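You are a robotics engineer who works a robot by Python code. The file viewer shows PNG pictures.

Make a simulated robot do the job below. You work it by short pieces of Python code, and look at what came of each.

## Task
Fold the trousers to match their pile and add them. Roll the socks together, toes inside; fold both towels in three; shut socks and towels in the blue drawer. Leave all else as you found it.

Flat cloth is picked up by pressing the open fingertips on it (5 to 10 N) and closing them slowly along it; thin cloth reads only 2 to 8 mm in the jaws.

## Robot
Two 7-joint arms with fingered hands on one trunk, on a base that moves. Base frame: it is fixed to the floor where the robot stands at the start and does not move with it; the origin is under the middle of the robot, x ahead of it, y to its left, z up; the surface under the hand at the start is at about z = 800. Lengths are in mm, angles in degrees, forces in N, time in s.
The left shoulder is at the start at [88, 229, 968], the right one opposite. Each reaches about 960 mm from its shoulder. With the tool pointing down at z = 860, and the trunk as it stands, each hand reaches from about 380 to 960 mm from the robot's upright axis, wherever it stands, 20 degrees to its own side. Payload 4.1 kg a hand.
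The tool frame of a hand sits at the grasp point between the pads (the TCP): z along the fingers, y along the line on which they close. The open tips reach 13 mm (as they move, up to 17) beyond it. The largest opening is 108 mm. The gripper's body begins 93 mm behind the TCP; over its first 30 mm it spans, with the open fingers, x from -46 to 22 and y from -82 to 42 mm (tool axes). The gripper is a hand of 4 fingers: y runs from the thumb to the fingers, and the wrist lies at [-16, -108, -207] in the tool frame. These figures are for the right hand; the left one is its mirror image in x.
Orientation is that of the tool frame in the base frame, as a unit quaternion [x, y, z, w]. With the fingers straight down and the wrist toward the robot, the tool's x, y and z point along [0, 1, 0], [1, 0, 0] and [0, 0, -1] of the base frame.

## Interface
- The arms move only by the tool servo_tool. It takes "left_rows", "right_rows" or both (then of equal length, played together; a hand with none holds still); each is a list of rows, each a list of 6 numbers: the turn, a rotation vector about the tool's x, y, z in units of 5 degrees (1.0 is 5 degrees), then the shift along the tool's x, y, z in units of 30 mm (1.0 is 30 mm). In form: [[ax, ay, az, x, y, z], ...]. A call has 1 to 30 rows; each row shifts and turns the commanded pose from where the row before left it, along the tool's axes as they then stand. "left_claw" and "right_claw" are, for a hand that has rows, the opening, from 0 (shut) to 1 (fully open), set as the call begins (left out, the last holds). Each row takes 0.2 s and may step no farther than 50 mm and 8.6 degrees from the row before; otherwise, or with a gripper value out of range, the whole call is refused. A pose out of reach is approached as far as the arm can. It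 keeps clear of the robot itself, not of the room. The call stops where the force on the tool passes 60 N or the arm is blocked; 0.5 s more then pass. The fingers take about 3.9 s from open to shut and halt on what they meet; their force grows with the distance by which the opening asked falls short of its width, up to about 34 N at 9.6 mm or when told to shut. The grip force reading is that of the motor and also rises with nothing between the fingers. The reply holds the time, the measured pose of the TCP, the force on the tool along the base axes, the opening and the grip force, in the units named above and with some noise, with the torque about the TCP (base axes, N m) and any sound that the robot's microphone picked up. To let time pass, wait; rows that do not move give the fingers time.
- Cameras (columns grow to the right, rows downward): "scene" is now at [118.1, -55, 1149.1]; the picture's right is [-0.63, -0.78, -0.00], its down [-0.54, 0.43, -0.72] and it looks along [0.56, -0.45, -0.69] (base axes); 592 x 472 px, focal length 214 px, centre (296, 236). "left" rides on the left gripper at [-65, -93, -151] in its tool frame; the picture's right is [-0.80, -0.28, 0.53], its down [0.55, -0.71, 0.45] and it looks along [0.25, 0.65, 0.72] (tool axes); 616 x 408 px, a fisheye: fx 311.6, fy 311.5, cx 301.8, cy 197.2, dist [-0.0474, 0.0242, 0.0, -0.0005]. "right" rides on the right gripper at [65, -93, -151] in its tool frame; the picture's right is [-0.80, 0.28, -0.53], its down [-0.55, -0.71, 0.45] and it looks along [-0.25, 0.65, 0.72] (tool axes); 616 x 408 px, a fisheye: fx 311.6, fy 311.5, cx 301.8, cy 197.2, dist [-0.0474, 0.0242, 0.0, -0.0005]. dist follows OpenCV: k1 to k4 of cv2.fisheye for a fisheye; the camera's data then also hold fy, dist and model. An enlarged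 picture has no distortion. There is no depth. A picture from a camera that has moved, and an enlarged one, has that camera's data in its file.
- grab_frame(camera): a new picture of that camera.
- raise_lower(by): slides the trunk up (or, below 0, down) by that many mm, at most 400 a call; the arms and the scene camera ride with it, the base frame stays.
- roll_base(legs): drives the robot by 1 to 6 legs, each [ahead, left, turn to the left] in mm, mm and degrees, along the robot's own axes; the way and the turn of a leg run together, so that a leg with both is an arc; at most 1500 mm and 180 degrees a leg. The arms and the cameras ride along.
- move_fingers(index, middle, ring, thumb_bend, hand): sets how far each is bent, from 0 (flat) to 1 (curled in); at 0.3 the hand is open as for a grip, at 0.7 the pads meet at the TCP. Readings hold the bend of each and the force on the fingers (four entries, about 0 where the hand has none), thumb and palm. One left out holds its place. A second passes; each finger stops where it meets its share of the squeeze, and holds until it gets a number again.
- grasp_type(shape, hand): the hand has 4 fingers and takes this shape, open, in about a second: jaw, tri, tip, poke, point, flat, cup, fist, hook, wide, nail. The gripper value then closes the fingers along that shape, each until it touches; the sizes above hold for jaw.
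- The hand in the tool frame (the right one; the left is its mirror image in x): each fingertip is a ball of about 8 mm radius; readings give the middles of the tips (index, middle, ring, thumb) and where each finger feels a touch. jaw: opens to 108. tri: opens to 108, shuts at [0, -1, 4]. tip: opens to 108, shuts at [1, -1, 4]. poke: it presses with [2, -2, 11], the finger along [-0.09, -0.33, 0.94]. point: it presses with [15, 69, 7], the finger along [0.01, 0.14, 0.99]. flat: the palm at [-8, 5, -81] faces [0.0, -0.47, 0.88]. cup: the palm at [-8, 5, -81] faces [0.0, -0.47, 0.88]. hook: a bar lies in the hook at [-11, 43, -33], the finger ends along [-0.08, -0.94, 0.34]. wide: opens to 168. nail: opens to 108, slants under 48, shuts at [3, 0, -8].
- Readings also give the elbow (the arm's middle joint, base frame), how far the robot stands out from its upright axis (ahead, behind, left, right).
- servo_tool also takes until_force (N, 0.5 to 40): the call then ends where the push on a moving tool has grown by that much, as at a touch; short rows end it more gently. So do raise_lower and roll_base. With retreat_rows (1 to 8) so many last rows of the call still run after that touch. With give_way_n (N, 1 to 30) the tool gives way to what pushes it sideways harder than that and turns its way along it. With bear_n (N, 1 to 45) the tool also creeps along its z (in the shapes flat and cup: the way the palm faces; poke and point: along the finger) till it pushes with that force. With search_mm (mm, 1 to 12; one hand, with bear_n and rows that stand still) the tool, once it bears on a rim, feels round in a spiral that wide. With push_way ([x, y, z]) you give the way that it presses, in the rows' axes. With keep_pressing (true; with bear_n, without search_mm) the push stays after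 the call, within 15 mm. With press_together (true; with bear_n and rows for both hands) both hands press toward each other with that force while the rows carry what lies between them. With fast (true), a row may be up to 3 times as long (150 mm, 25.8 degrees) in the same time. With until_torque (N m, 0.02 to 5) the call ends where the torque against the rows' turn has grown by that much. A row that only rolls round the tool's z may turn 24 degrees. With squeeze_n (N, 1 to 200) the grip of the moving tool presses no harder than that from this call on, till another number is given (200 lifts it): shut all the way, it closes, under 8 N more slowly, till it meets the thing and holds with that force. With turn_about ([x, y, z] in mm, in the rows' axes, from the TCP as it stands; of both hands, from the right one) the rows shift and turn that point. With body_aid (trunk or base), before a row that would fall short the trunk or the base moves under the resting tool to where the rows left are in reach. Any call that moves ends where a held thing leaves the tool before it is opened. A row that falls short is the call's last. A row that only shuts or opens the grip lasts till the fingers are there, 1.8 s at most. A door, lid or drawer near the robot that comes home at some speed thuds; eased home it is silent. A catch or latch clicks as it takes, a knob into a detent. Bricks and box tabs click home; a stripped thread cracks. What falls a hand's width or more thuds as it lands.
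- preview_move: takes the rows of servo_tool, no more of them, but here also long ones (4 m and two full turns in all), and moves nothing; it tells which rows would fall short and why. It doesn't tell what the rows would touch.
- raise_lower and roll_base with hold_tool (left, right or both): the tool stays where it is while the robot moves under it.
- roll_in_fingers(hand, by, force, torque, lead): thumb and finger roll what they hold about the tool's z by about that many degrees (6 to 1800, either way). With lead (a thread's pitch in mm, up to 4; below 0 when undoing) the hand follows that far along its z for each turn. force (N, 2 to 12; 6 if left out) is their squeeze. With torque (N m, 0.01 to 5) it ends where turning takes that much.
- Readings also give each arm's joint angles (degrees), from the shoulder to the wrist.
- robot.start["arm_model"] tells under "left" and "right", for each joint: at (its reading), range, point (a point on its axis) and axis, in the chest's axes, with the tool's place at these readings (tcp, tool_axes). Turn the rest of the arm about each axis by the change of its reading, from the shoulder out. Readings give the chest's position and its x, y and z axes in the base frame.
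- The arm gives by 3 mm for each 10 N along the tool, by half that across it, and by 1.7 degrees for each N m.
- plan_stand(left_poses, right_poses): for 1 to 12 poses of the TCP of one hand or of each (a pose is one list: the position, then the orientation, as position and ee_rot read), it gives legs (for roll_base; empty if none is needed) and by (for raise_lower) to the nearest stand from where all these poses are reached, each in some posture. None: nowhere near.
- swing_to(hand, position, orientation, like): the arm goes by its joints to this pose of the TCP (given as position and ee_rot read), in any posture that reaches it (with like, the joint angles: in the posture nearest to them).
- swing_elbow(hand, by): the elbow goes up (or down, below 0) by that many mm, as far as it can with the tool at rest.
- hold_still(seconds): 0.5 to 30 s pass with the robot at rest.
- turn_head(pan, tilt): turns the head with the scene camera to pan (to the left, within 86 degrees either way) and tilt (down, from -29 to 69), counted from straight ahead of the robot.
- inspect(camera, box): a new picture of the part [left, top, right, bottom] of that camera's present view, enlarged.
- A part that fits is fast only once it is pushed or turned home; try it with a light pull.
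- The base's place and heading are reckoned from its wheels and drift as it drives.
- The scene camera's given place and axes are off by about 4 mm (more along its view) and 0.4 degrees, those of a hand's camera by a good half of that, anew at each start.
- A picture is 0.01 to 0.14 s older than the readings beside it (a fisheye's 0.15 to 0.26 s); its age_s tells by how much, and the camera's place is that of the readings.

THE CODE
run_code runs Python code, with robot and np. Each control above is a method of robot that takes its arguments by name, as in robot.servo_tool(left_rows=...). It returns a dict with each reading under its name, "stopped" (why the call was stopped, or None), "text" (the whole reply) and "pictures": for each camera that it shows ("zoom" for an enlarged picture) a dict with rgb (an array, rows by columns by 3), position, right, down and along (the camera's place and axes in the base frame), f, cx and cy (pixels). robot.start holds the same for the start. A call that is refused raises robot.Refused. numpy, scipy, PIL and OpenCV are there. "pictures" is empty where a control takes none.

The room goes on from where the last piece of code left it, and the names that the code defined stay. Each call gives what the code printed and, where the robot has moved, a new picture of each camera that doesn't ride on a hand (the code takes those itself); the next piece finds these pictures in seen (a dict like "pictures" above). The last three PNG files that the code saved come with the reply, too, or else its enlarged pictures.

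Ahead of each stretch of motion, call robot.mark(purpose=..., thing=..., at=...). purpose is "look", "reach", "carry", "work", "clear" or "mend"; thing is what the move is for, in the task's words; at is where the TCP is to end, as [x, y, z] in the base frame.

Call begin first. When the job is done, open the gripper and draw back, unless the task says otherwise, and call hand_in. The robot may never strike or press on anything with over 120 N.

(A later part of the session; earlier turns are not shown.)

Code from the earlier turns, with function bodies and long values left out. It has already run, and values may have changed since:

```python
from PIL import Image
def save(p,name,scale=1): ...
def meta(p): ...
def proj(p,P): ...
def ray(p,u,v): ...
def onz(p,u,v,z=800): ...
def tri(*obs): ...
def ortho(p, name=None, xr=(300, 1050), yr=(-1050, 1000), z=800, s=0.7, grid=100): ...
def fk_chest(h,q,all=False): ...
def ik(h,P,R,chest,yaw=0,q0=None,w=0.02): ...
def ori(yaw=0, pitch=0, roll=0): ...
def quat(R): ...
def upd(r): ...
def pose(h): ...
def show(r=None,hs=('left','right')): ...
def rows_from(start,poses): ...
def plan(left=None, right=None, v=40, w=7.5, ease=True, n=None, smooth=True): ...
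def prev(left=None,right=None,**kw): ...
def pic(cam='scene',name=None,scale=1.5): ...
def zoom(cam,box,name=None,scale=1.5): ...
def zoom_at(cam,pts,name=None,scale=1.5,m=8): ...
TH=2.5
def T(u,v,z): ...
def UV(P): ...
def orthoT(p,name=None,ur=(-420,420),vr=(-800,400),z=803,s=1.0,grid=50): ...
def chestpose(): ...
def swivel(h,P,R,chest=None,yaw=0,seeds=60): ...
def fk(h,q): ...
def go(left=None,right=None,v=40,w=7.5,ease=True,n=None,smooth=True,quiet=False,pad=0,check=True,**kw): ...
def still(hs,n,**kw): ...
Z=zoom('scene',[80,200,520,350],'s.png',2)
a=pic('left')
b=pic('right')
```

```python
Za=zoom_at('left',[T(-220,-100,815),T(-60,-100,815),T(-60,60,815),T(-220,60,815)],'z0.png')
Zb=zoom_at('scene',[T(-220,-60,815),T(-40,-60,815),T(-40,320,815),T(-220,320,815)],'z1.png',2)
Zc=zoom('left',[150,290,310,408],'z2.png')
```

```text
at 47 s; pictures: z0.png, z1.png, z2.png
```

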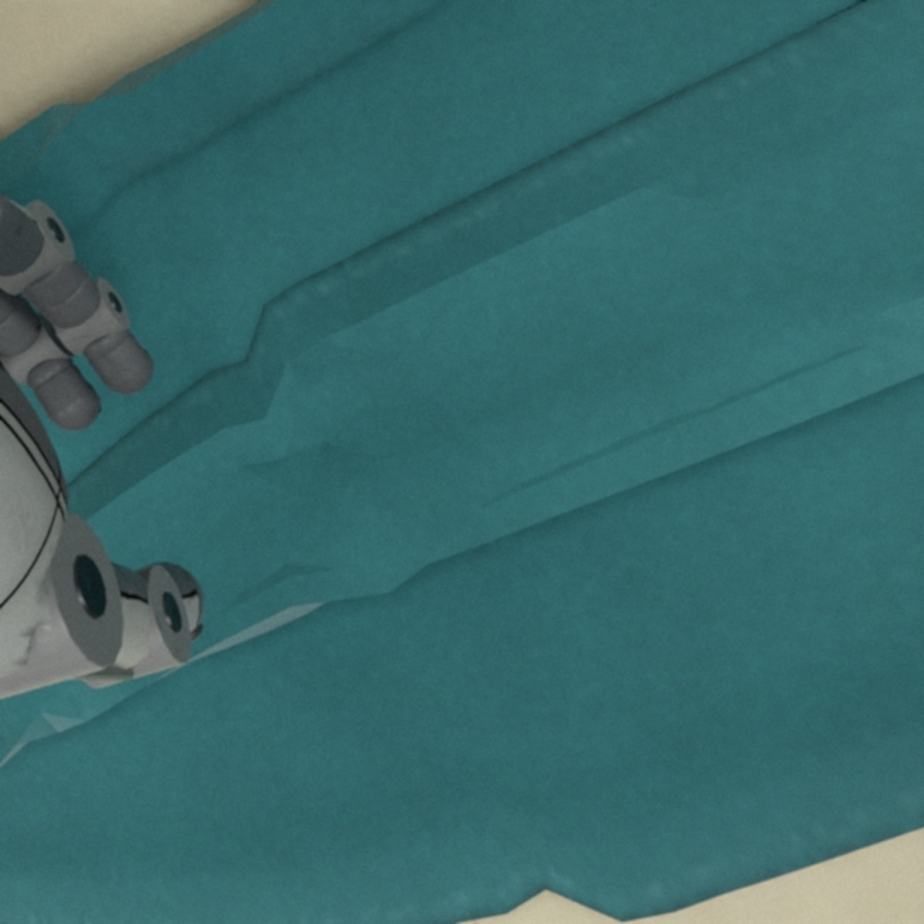

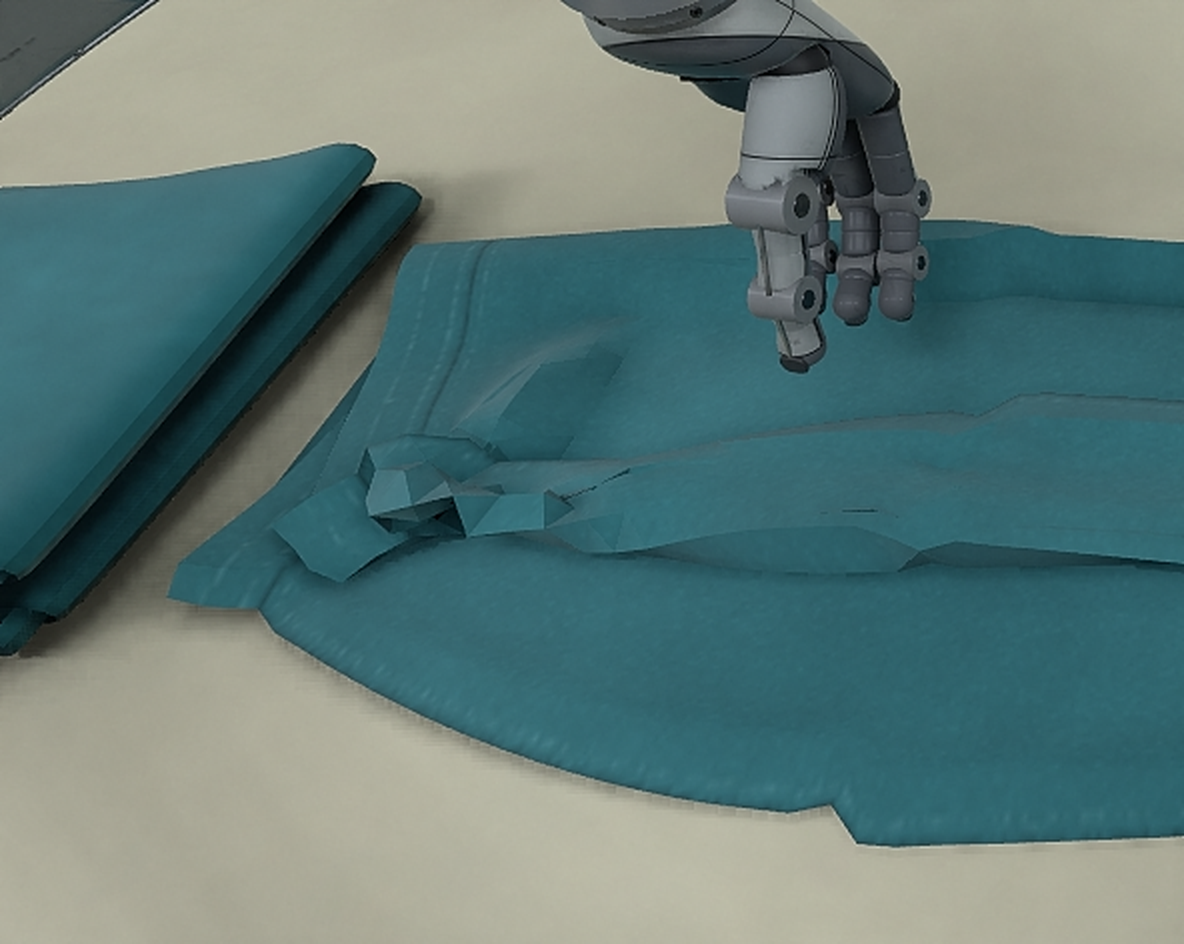

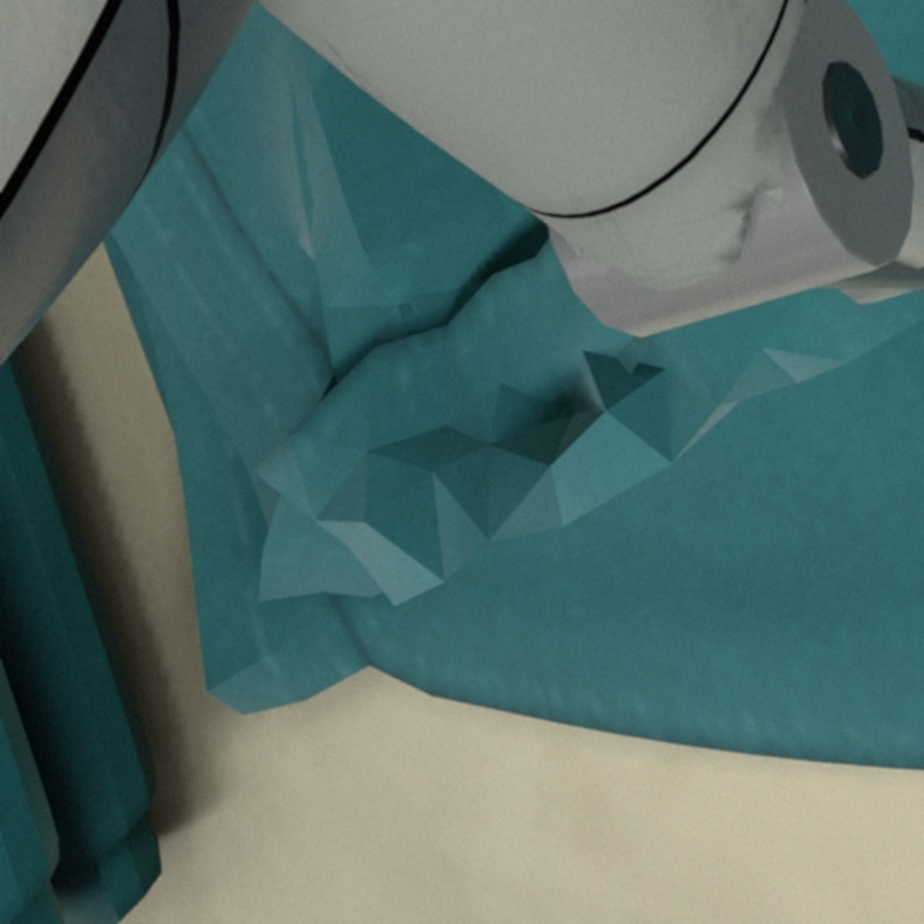

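```python
for a,b in (((266,303),(1020,394)),((248,358),(975,413)),((622,920),(857,843)),((547,890),(832,804))):
    X,e=tri((Za,a[0]/1.5,a[1]/1.5),(Zb,b[0]/2,b[1]/2)); print(UV(X),e)
a=pic('left');b=pic('right')
A=orthoT(a,None,ur=(-340,60),vr=(-200,200),z=818,s=1.5); Bm=orthoT(b,None,ur=(-340,60),vr=(-700,-300),z=818,s=1.5)
Image.fromarray(np.hstack([A,Bm])).save('o.png')
```

```text
[-93.4 -17.4 809.6] [2.3268567079343763, 2.3268567079343665]
[-106.4   -1.4  812. ] [2.8466119953712123, 2.8466119953712368]
[-301.5   -3.6  804.2] [1.272592189536566, 1.2725921895365357]
[-287.1    9.7  805.2] [0.8146285528694048, 0.8146285528695536]
at 47 s; pictures: o.png
```

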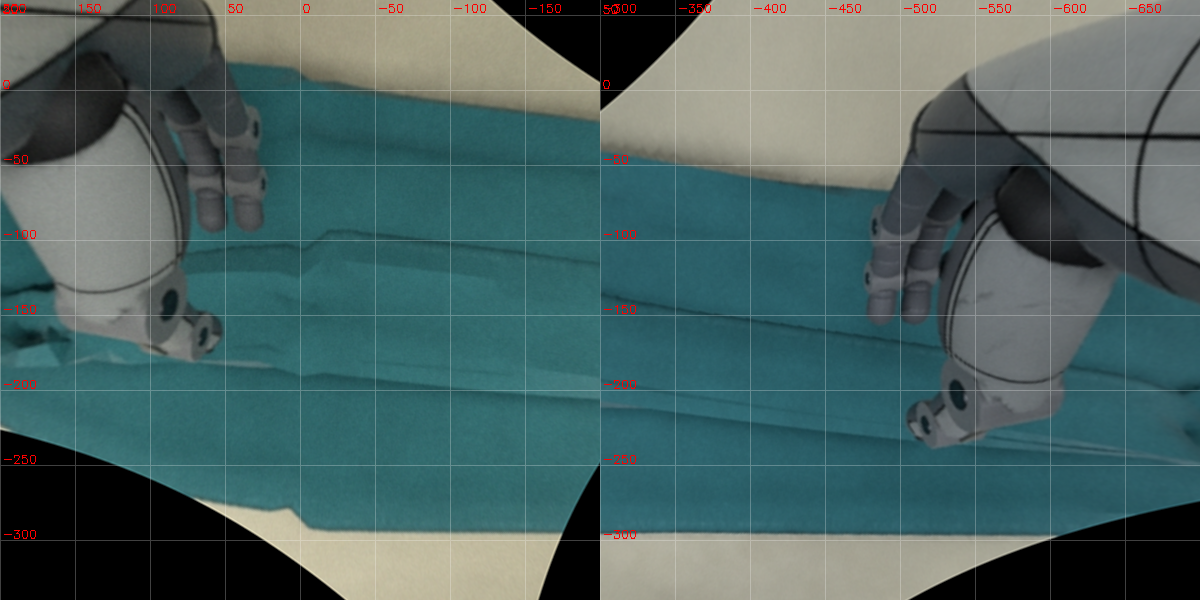

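```python
def lr(name='lr.png'):
    a=pic('left');b=pic('right'); Image.fromarray(np.hstack([a['rgb'],b['rgb']])).save(name); return a,b
go(left=[(T(-108,25,845),None),(T(-110,25,833),None),(T(-125,25,832),None),(T(-155,25,832),None)],
   right=[(T(-172,-480,845),None),(T(-174,-480,833),None),(T(-189,-480,832),None),(T(-219,-480,832),None)],v=13)
lr();
a=zoom('left',[220,130,420,330]);b=zoom('right',[200,130,400,330]);Image.fromarray(np.hstack([a['rgb'],b['rgb']])).save('z.png')
Z=zoom('scene',[80,200,520,350],'s.png',2)
```

```text
> left joints allow a turn about the tool's z of: [30.0, -330.0]
  > right joints allow a turn about the tool's z of: [150.0, -230.0]
l [530.2 417.8 832.6] yaw 2.3 z [-0.47 -0.01 -0.88] F [-3.5, -1.6, -0.4] w 46.8 gf 0.1 q [49, 64, -38, 105, -107, 95, -134] el [317.0, 685.0, 1015.0]
r [488.3 -89.1 832.5] yaw 2.9 z [-0.46 -0.02 -0.89] F [1.1, 0.5, 0.6] w 47.4 gf 0.0 q [48, 65, -47, 135, 72, -96, 72] el [311.0, -397.0, 1013.0]
t 49.1 base [6.7, 145.5, -0.2] chest [10.6, 145.5, 1085.2]
at 50 s; pictures: scene, lr.png, z.png, s.png
```

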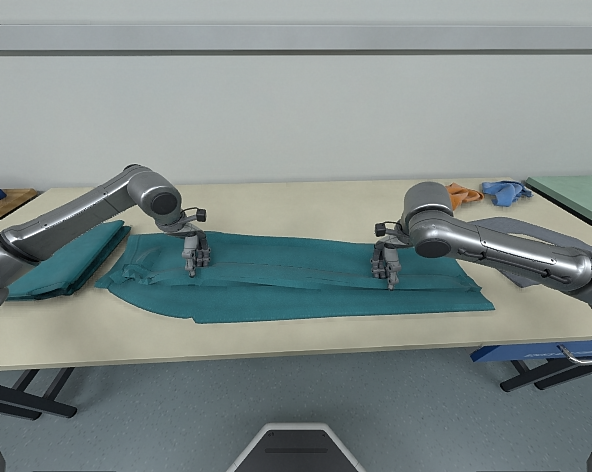

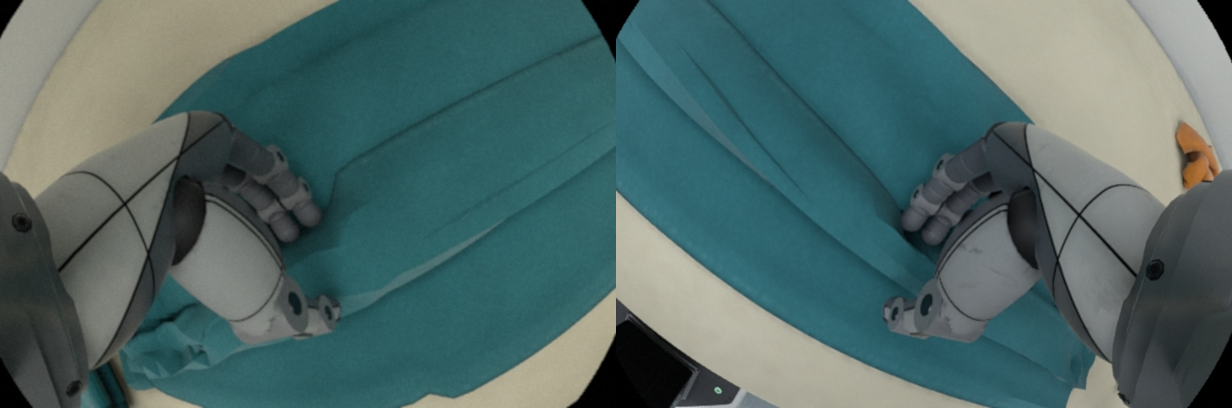

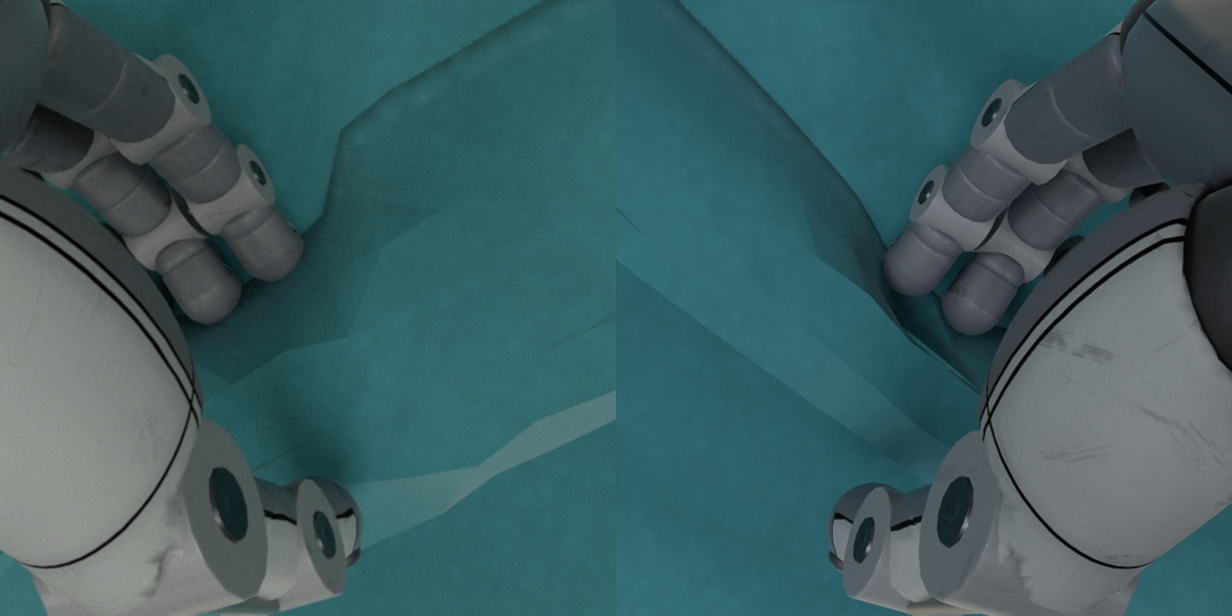

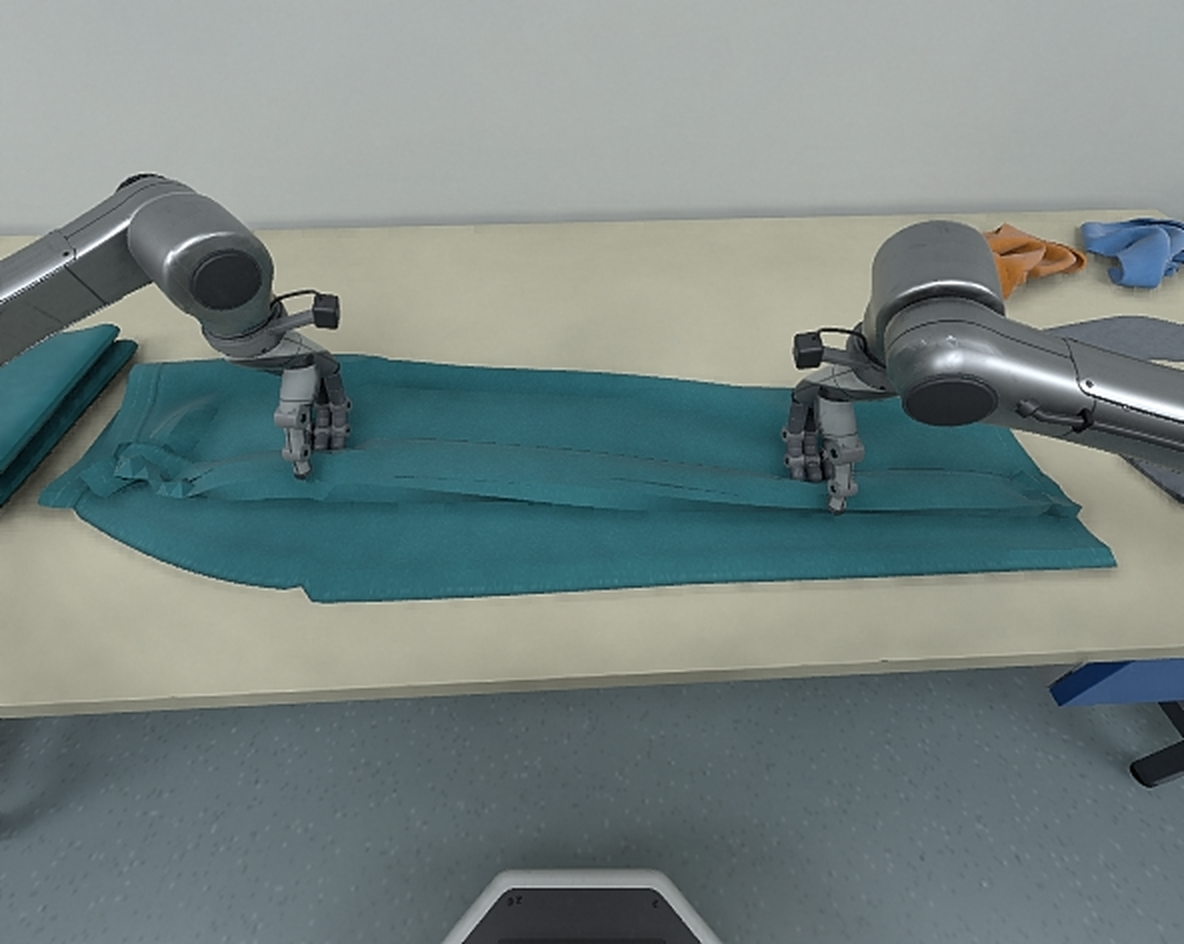

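```python
try:
    go(left=[(T(-270,25,832),None)],right=[(T(-290,-485,832),None)],v=14)
except RuntimeError as e: print(e)
lr();
a=zoom('left',[220,130,420,330]);b=zoom('right',[200,130,400,330]);Image.fromarray(np.hstack([a['rgb'],b['rgb']])).save('z.png')
Z=zoom('scene',[80,200,520,350],'s.png',2)
```

```text
preview (part 0): right hand would fall short: row 8, 9 (row 8: joint 4, 6 at its end (1 is at the shoulder); short by 6.0 mm and 0.0 degrees; another posture of the arm reaches the last pose; with body_aid the robot looks for a place from which the rows are in reach)
left fingertips at the last pose, as now bent (base frame): [[441.0, 405.0, 814.0], [440.0, 424.0, 814.0], [441.0, 441.0, 818.0], [386.0, 414.0, 844.0]]
right fingertips at the last pose, as now bent (base frame): [[442.0, -88.0, 814.0], [442.0, -106.0, 814.0], [446.0, -123.0, 817.0], [388.0, -101.0, 843.0]]
at 50 s; pictures: scene, lr.png, z.png, s.png
```

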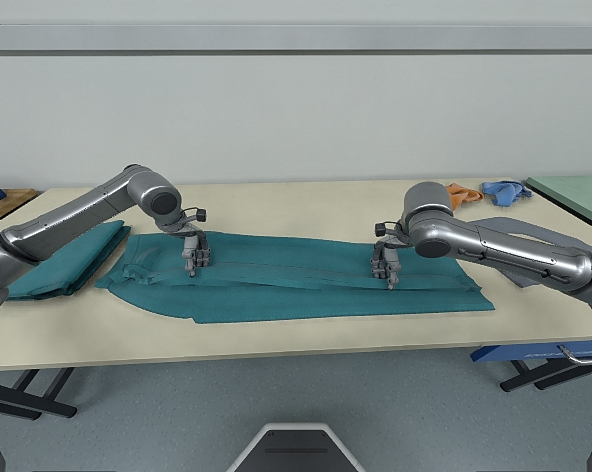

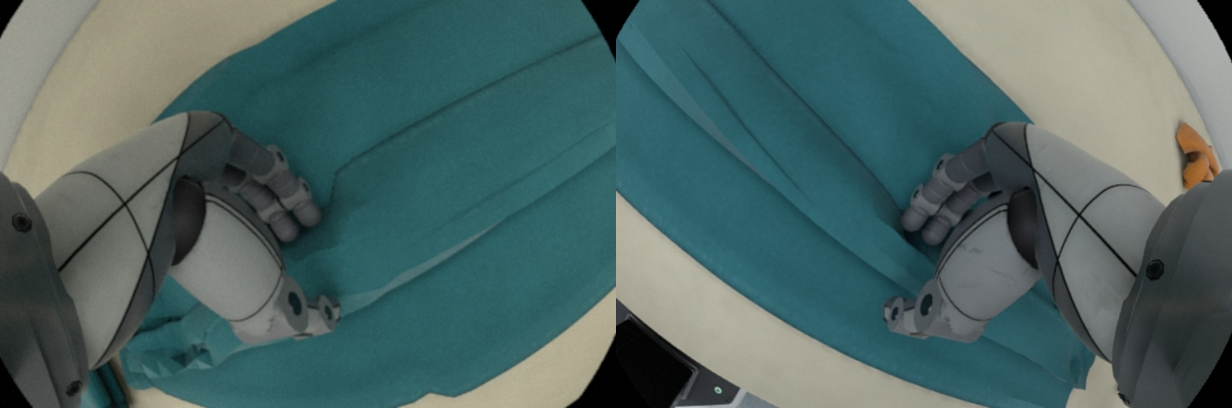

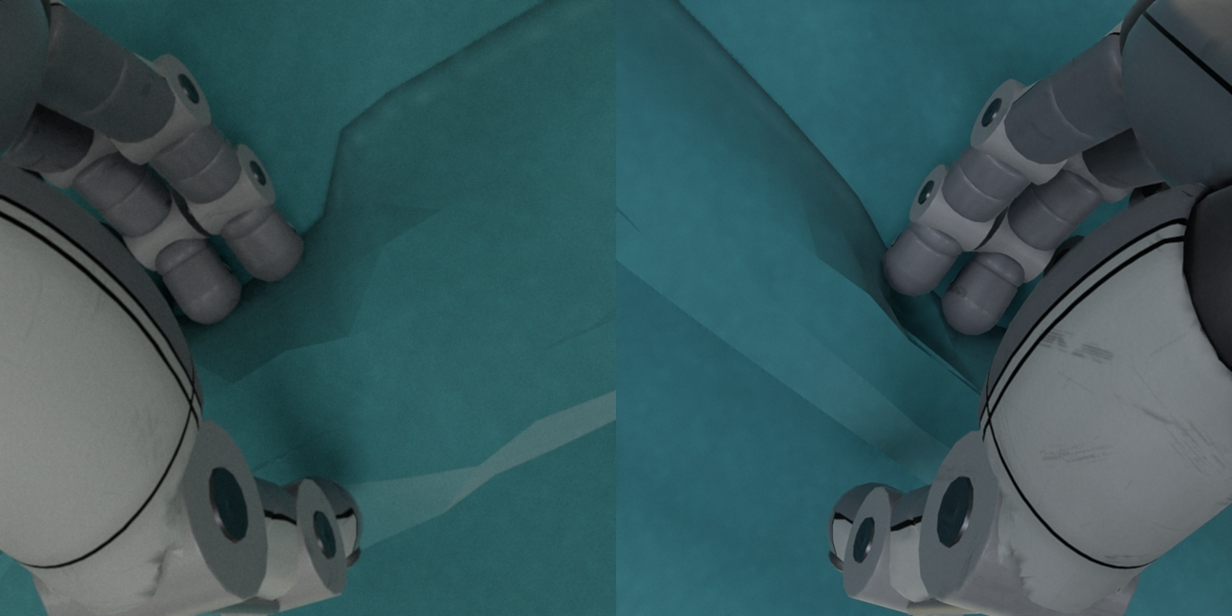

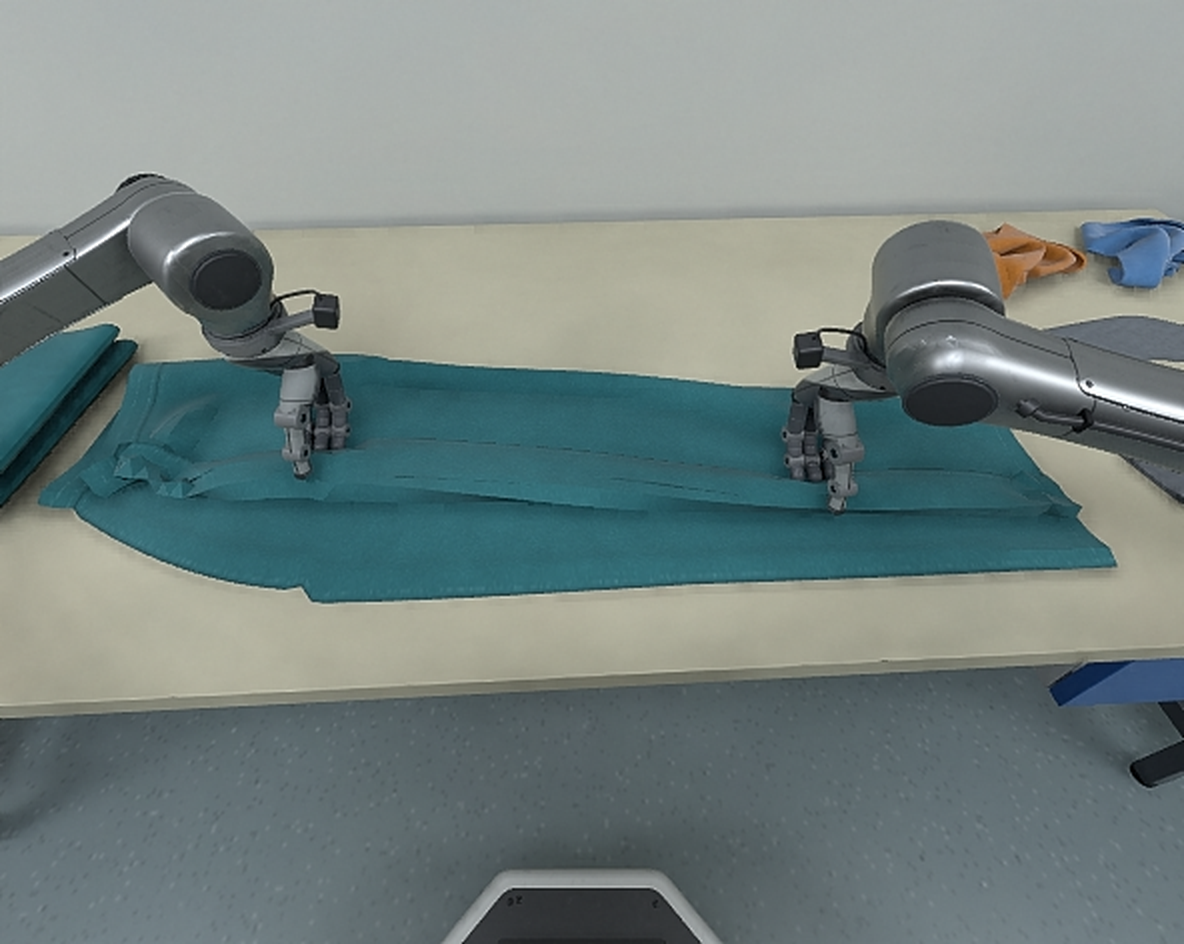

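```python
go(left=[(T(-215,25,832),None)],right=[(T(-232,-480,832),None)],v=14,quiet=True)
show(robot.roll_base(legs=[[-70,-3,0]]))
print(UV(pose('left')[0]),UV(pose('right')[0]))
lr();
a=zoom('left',[220,130,420,330]);b=zoom('right',[200,130,400,330]);Image.fromarray(np.hstack([a['rgb'],b['rgb']])).save('z.png')
Z=zoom('scene',[80,180,520,330],'s.png',2)
```

```text
l [400.4 413.8 831.6] yaw 2.4 z [-0.47 -0.02 -0.88] F [-3.2, -1.2, -0.3] w 46.6 gf 0.0 q [44, 68, -36, 116, -105, 96, -128] el [217.0, 703.0, 1017.0]
r [405.2 -92.4 831.6] yaw 2.9 z [-0.46 -0.02 -0.89] F [-1.1, 0.9, 1.4] w 47.0 gf 0.2 q [47, 66, -46, 138, 72, -96, 73] el [235.0, -404.0, 1014.0]
t 52.8 base [-62.0, 140.7, -0.3] chest [-59.6, 143.1, 1085.3]
[-284.7   26.2  831.6] [-302.  -479.7  831.6]
at 53 s; pictures: scene, lr.png, z.png, s.png
```

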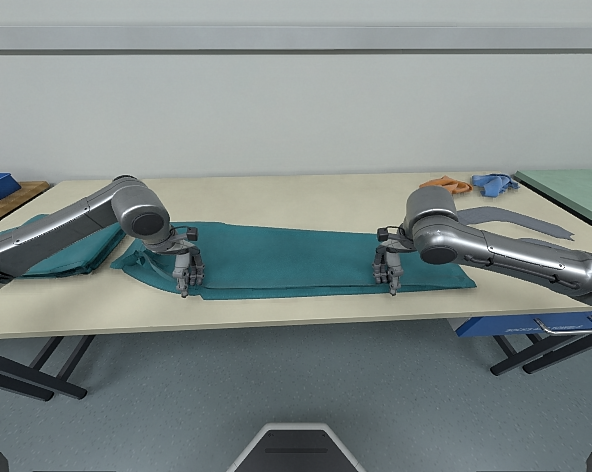

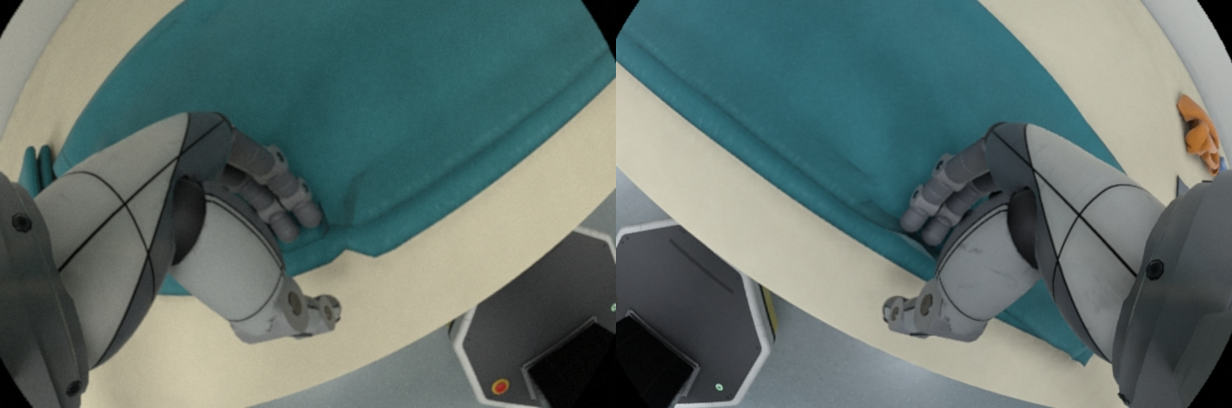

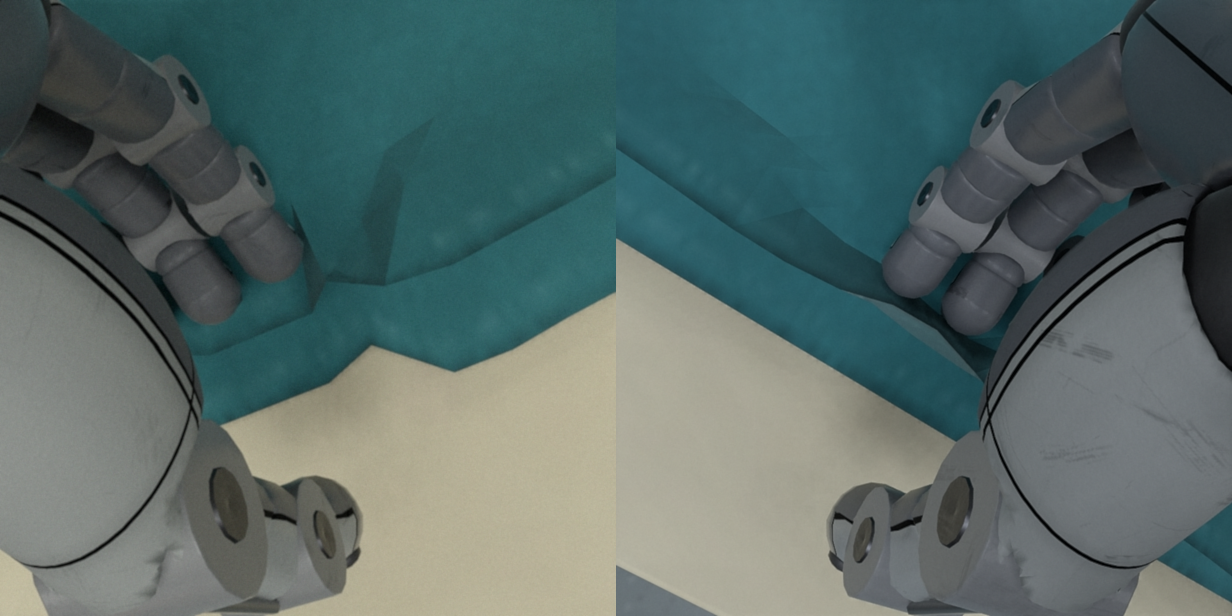

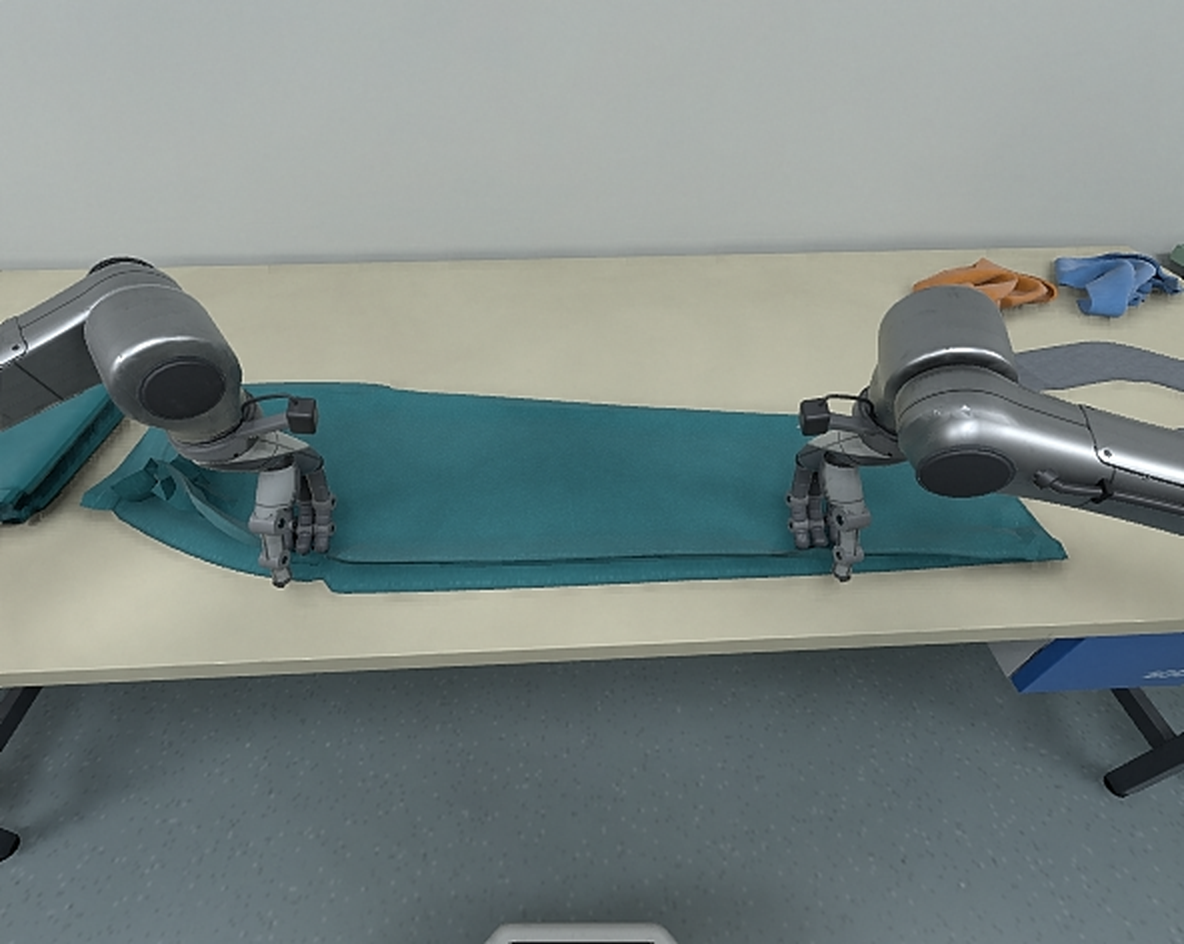

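```python
go(left=[(T(-308,26,831),None)],right=[(T(-324,-480,831),None)],v=8,quiet=True)
go(left=[(T(-312,26,860),None),(T(-250,90,900),ori(TH-5,-25)),(T(-130,190,895),ori(TH-15,-25))],right=[(T(-326,-480,860),None),(T(-290,-560,910),ori(TH,-20)),(T(-230,-700,940),ori(TH+20,-10))],v=35)
lr();
Z=zoom('scene',[90,190,500,320],'s.png',2); orthoT(Z,'o.png',ur=(-400,150),s=1.2,z=810);
```

```text
Traceback (most recent call last):
  File "code27", line 3, in <module>
    go(left=[(T(-312,26,860),None),(T(-250,90,900),ori(TH-5,-25)),(T(-130,190,895),ori(TH-15,-25))],right=[(T(-326,-480,860),None),(T(-290,-560,910),ori(TH,-20)),(T(-230,-700,940),ori(TH+20,-10))],v=35)
    ~~^^^^^^^^^^^^^^^^^^^^^^^^^^^^^^^^^^^^^^^^^^^^^^^^^^^^^^^^^^^^^^^^^^^^^^^^^^^^^^^^^^^^^^^^^^^^^^^^^^^^^^^^^^^^^^^^^^^^^^^^^^^^^^^^^^^^^^^^^^^^^^^^^^^^^^^^^^^^^^^^^^^^^^^^^^^^^^^^^^^^^^^^^^^^^^^^^^^^
  File "code14", line 10, in go
    if 'every row is in reach' not in t or 'short' in t: raise RuntimeError('preview (part %d): '%i+t)
                                                         ^^^^^^^^^^^^^^^^^^^^^^^^^^^^^^^^^^^^^^^^^^^^^
RuntimeError: preview (part 0): left hand would fall short: row 9, 10 (row 9: joint 7 at its end (1 is at the shoulder); short by 21.0 mm and 1.0 degrees; another posture of the arm reaches the last pose; with body_aid the robot looks for a place from which the rows are in reach)
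left fingertips at the last pose, as now bent (base frame): [[570.0, 570.0, 879.0], [575.0, 588.0, 880.0], [581.0, 605.0, 883.0], [519.0, 594.0, 906.0]]
right fingertips at the last pose, as now bent (base frame): [[510.0, -291.0, 931.0], [517.0, -308.0, 931.0], [525.0, -323.0, 935.0], [459.0, -324.0, 942.0]]
at 54 s; pictures: scene
```

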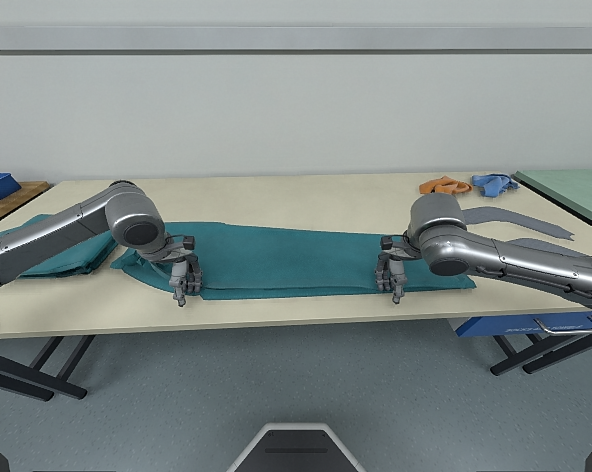

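```python
go(left=[(T(-312,26,860),None),(T(-250,90,900),ori(TH,-22)),(T(-130,175,895),ori(TH,-18))],right=[(T(-326,-480,860),None),(T(-290,-560,910),ori(TH,-20)),(T(-230,-700,950),ori(TH+10,-10))],v=35)
lr();
Z=zoom('scene',[90,190,500,320],'s.png',2); orthoT(Z,'o.png',ur=(-400,150),s=1.2,z=810);
```

```text
> left joints allow a turn about the tool's z of: [10.0, -140.0]
  > right joints allow a turn about the tool's z of: [160.0, -190.0]
l [548.4 569.2 895.4] yaw 2.6 z [-0.31 -0.01 -0.95] F [-2.3, -1.0, -1.0] w 45.4 gf 0.0 q [48, 74, -31, 85, -104, 86, -160] el [208.0, 715.0, 1061.0]
r [ 487.2 -309.1  949.5] yaw 12.4 z [-0.17 -0.04 -0.98] F [-0.4, 0.5, -1.3] w 47.2 gf 0.0 q [35, 93, -26, 120, 87, -70, 28] el [101.0, -468.0, 1132.0]
t 57.2 base [-61.9, 140.7, -0.3] chest [-60.1, 142.8, 1085.3]
at 57 s; pictures: scene, lr.png, s.png, o.png
```

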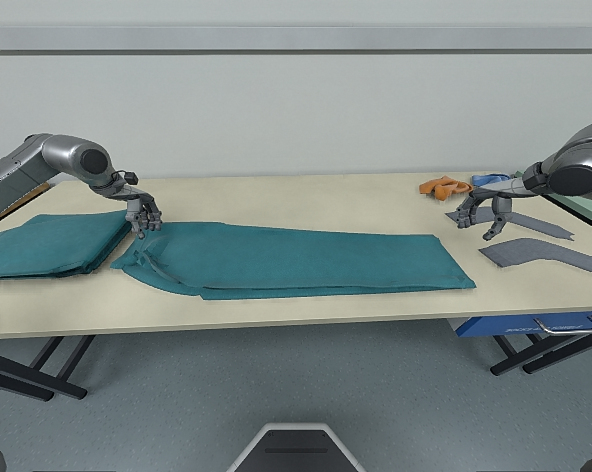

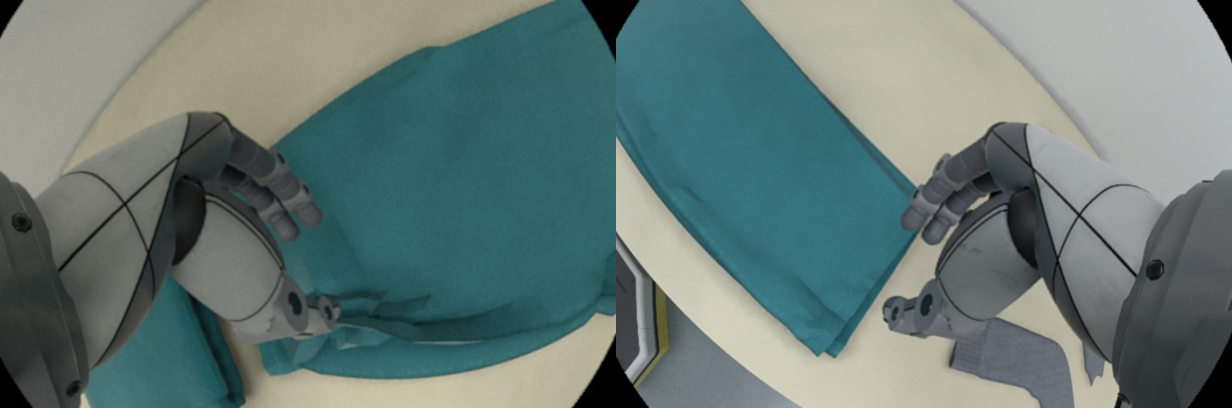

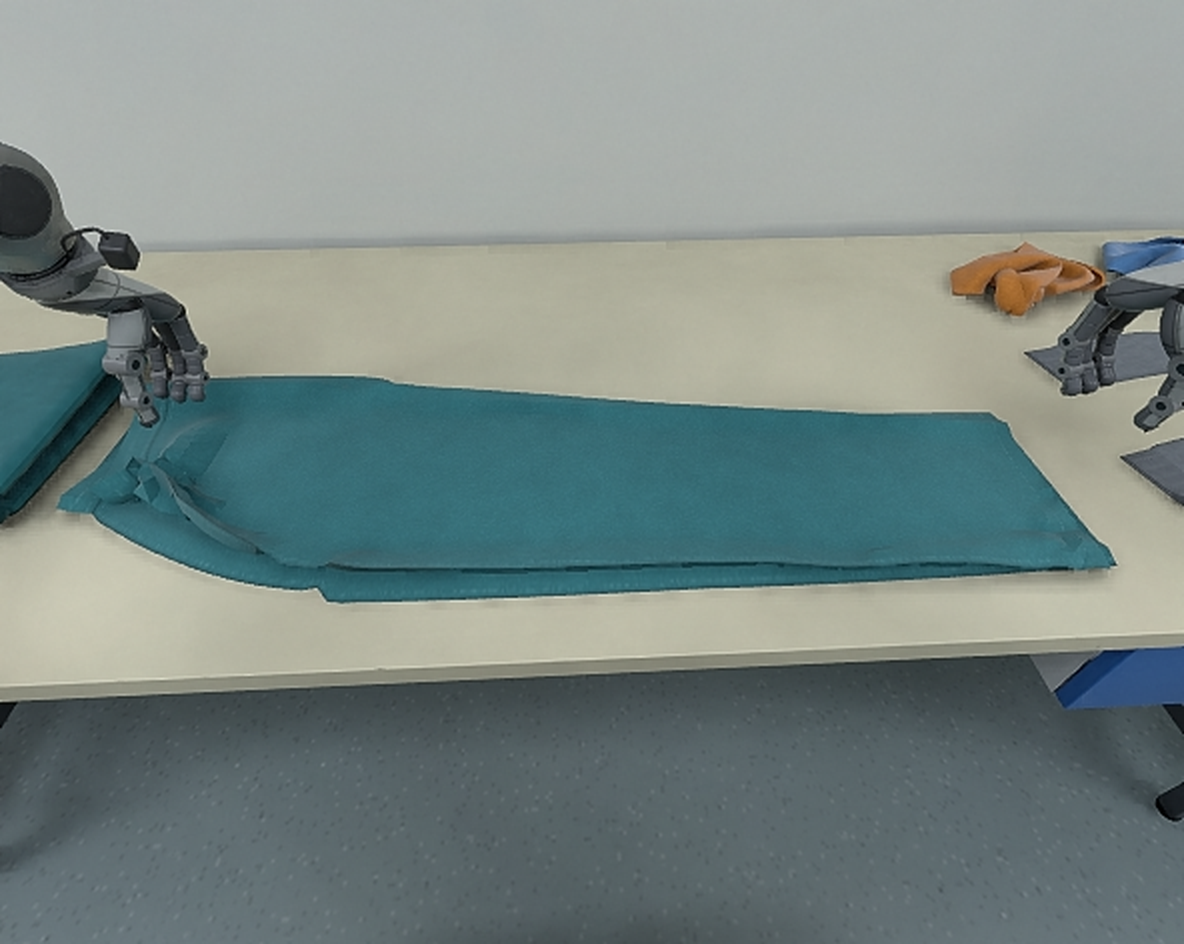

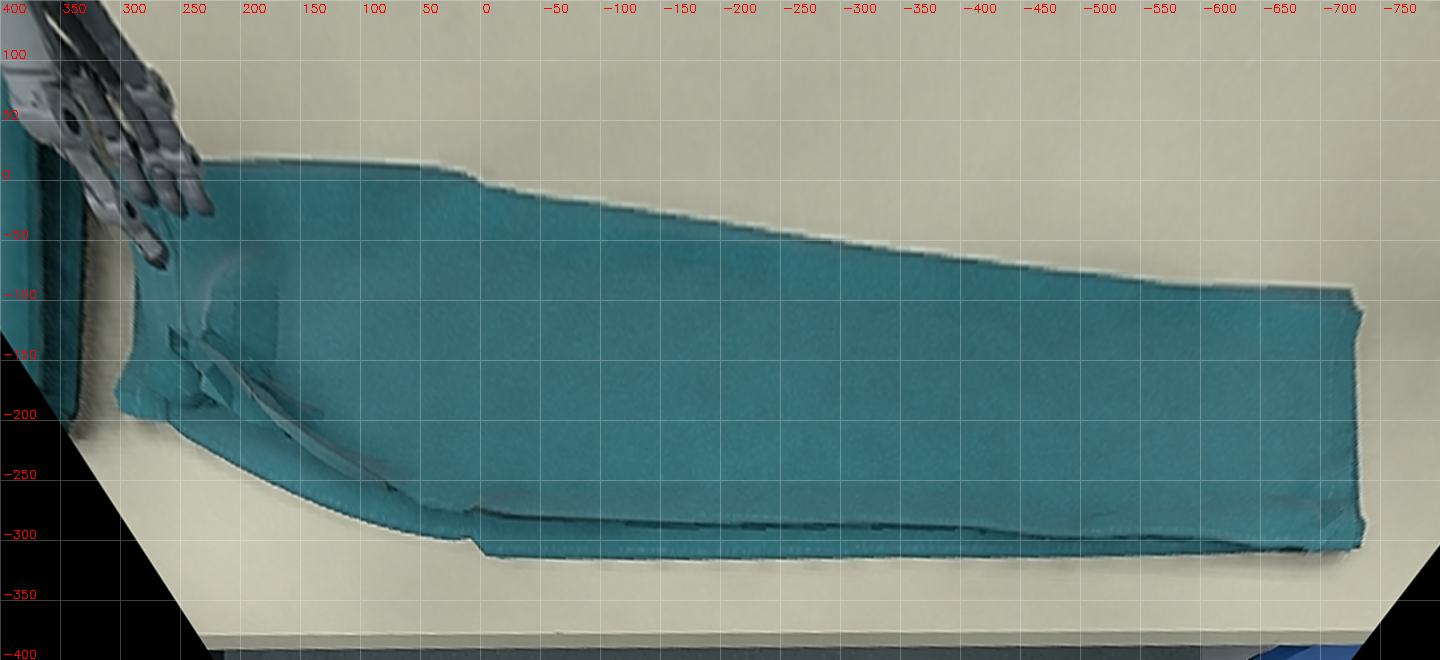

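```python
Za=zoom('left',[240,230,480,408],'z0.png',1.5)
Zb=zoom_at('scene',[T(-280,60,810),T(-40,60,810),T(-40,320,810),T(-280,320,810)],'z1.png',2,m=3)
A=orthoT(Za,None,ur=(-300,0),vr=(50,350),z=815,s=2); Bm=orthoT(Zb,None,ur=(-300,0),vr=(50,350),z=815,s=2)
Image.fromarray(np.hstack([A,Bm])).save('o.png')
```

```text
at 57 s; pictures: z0.png, z1.png, o.png
```

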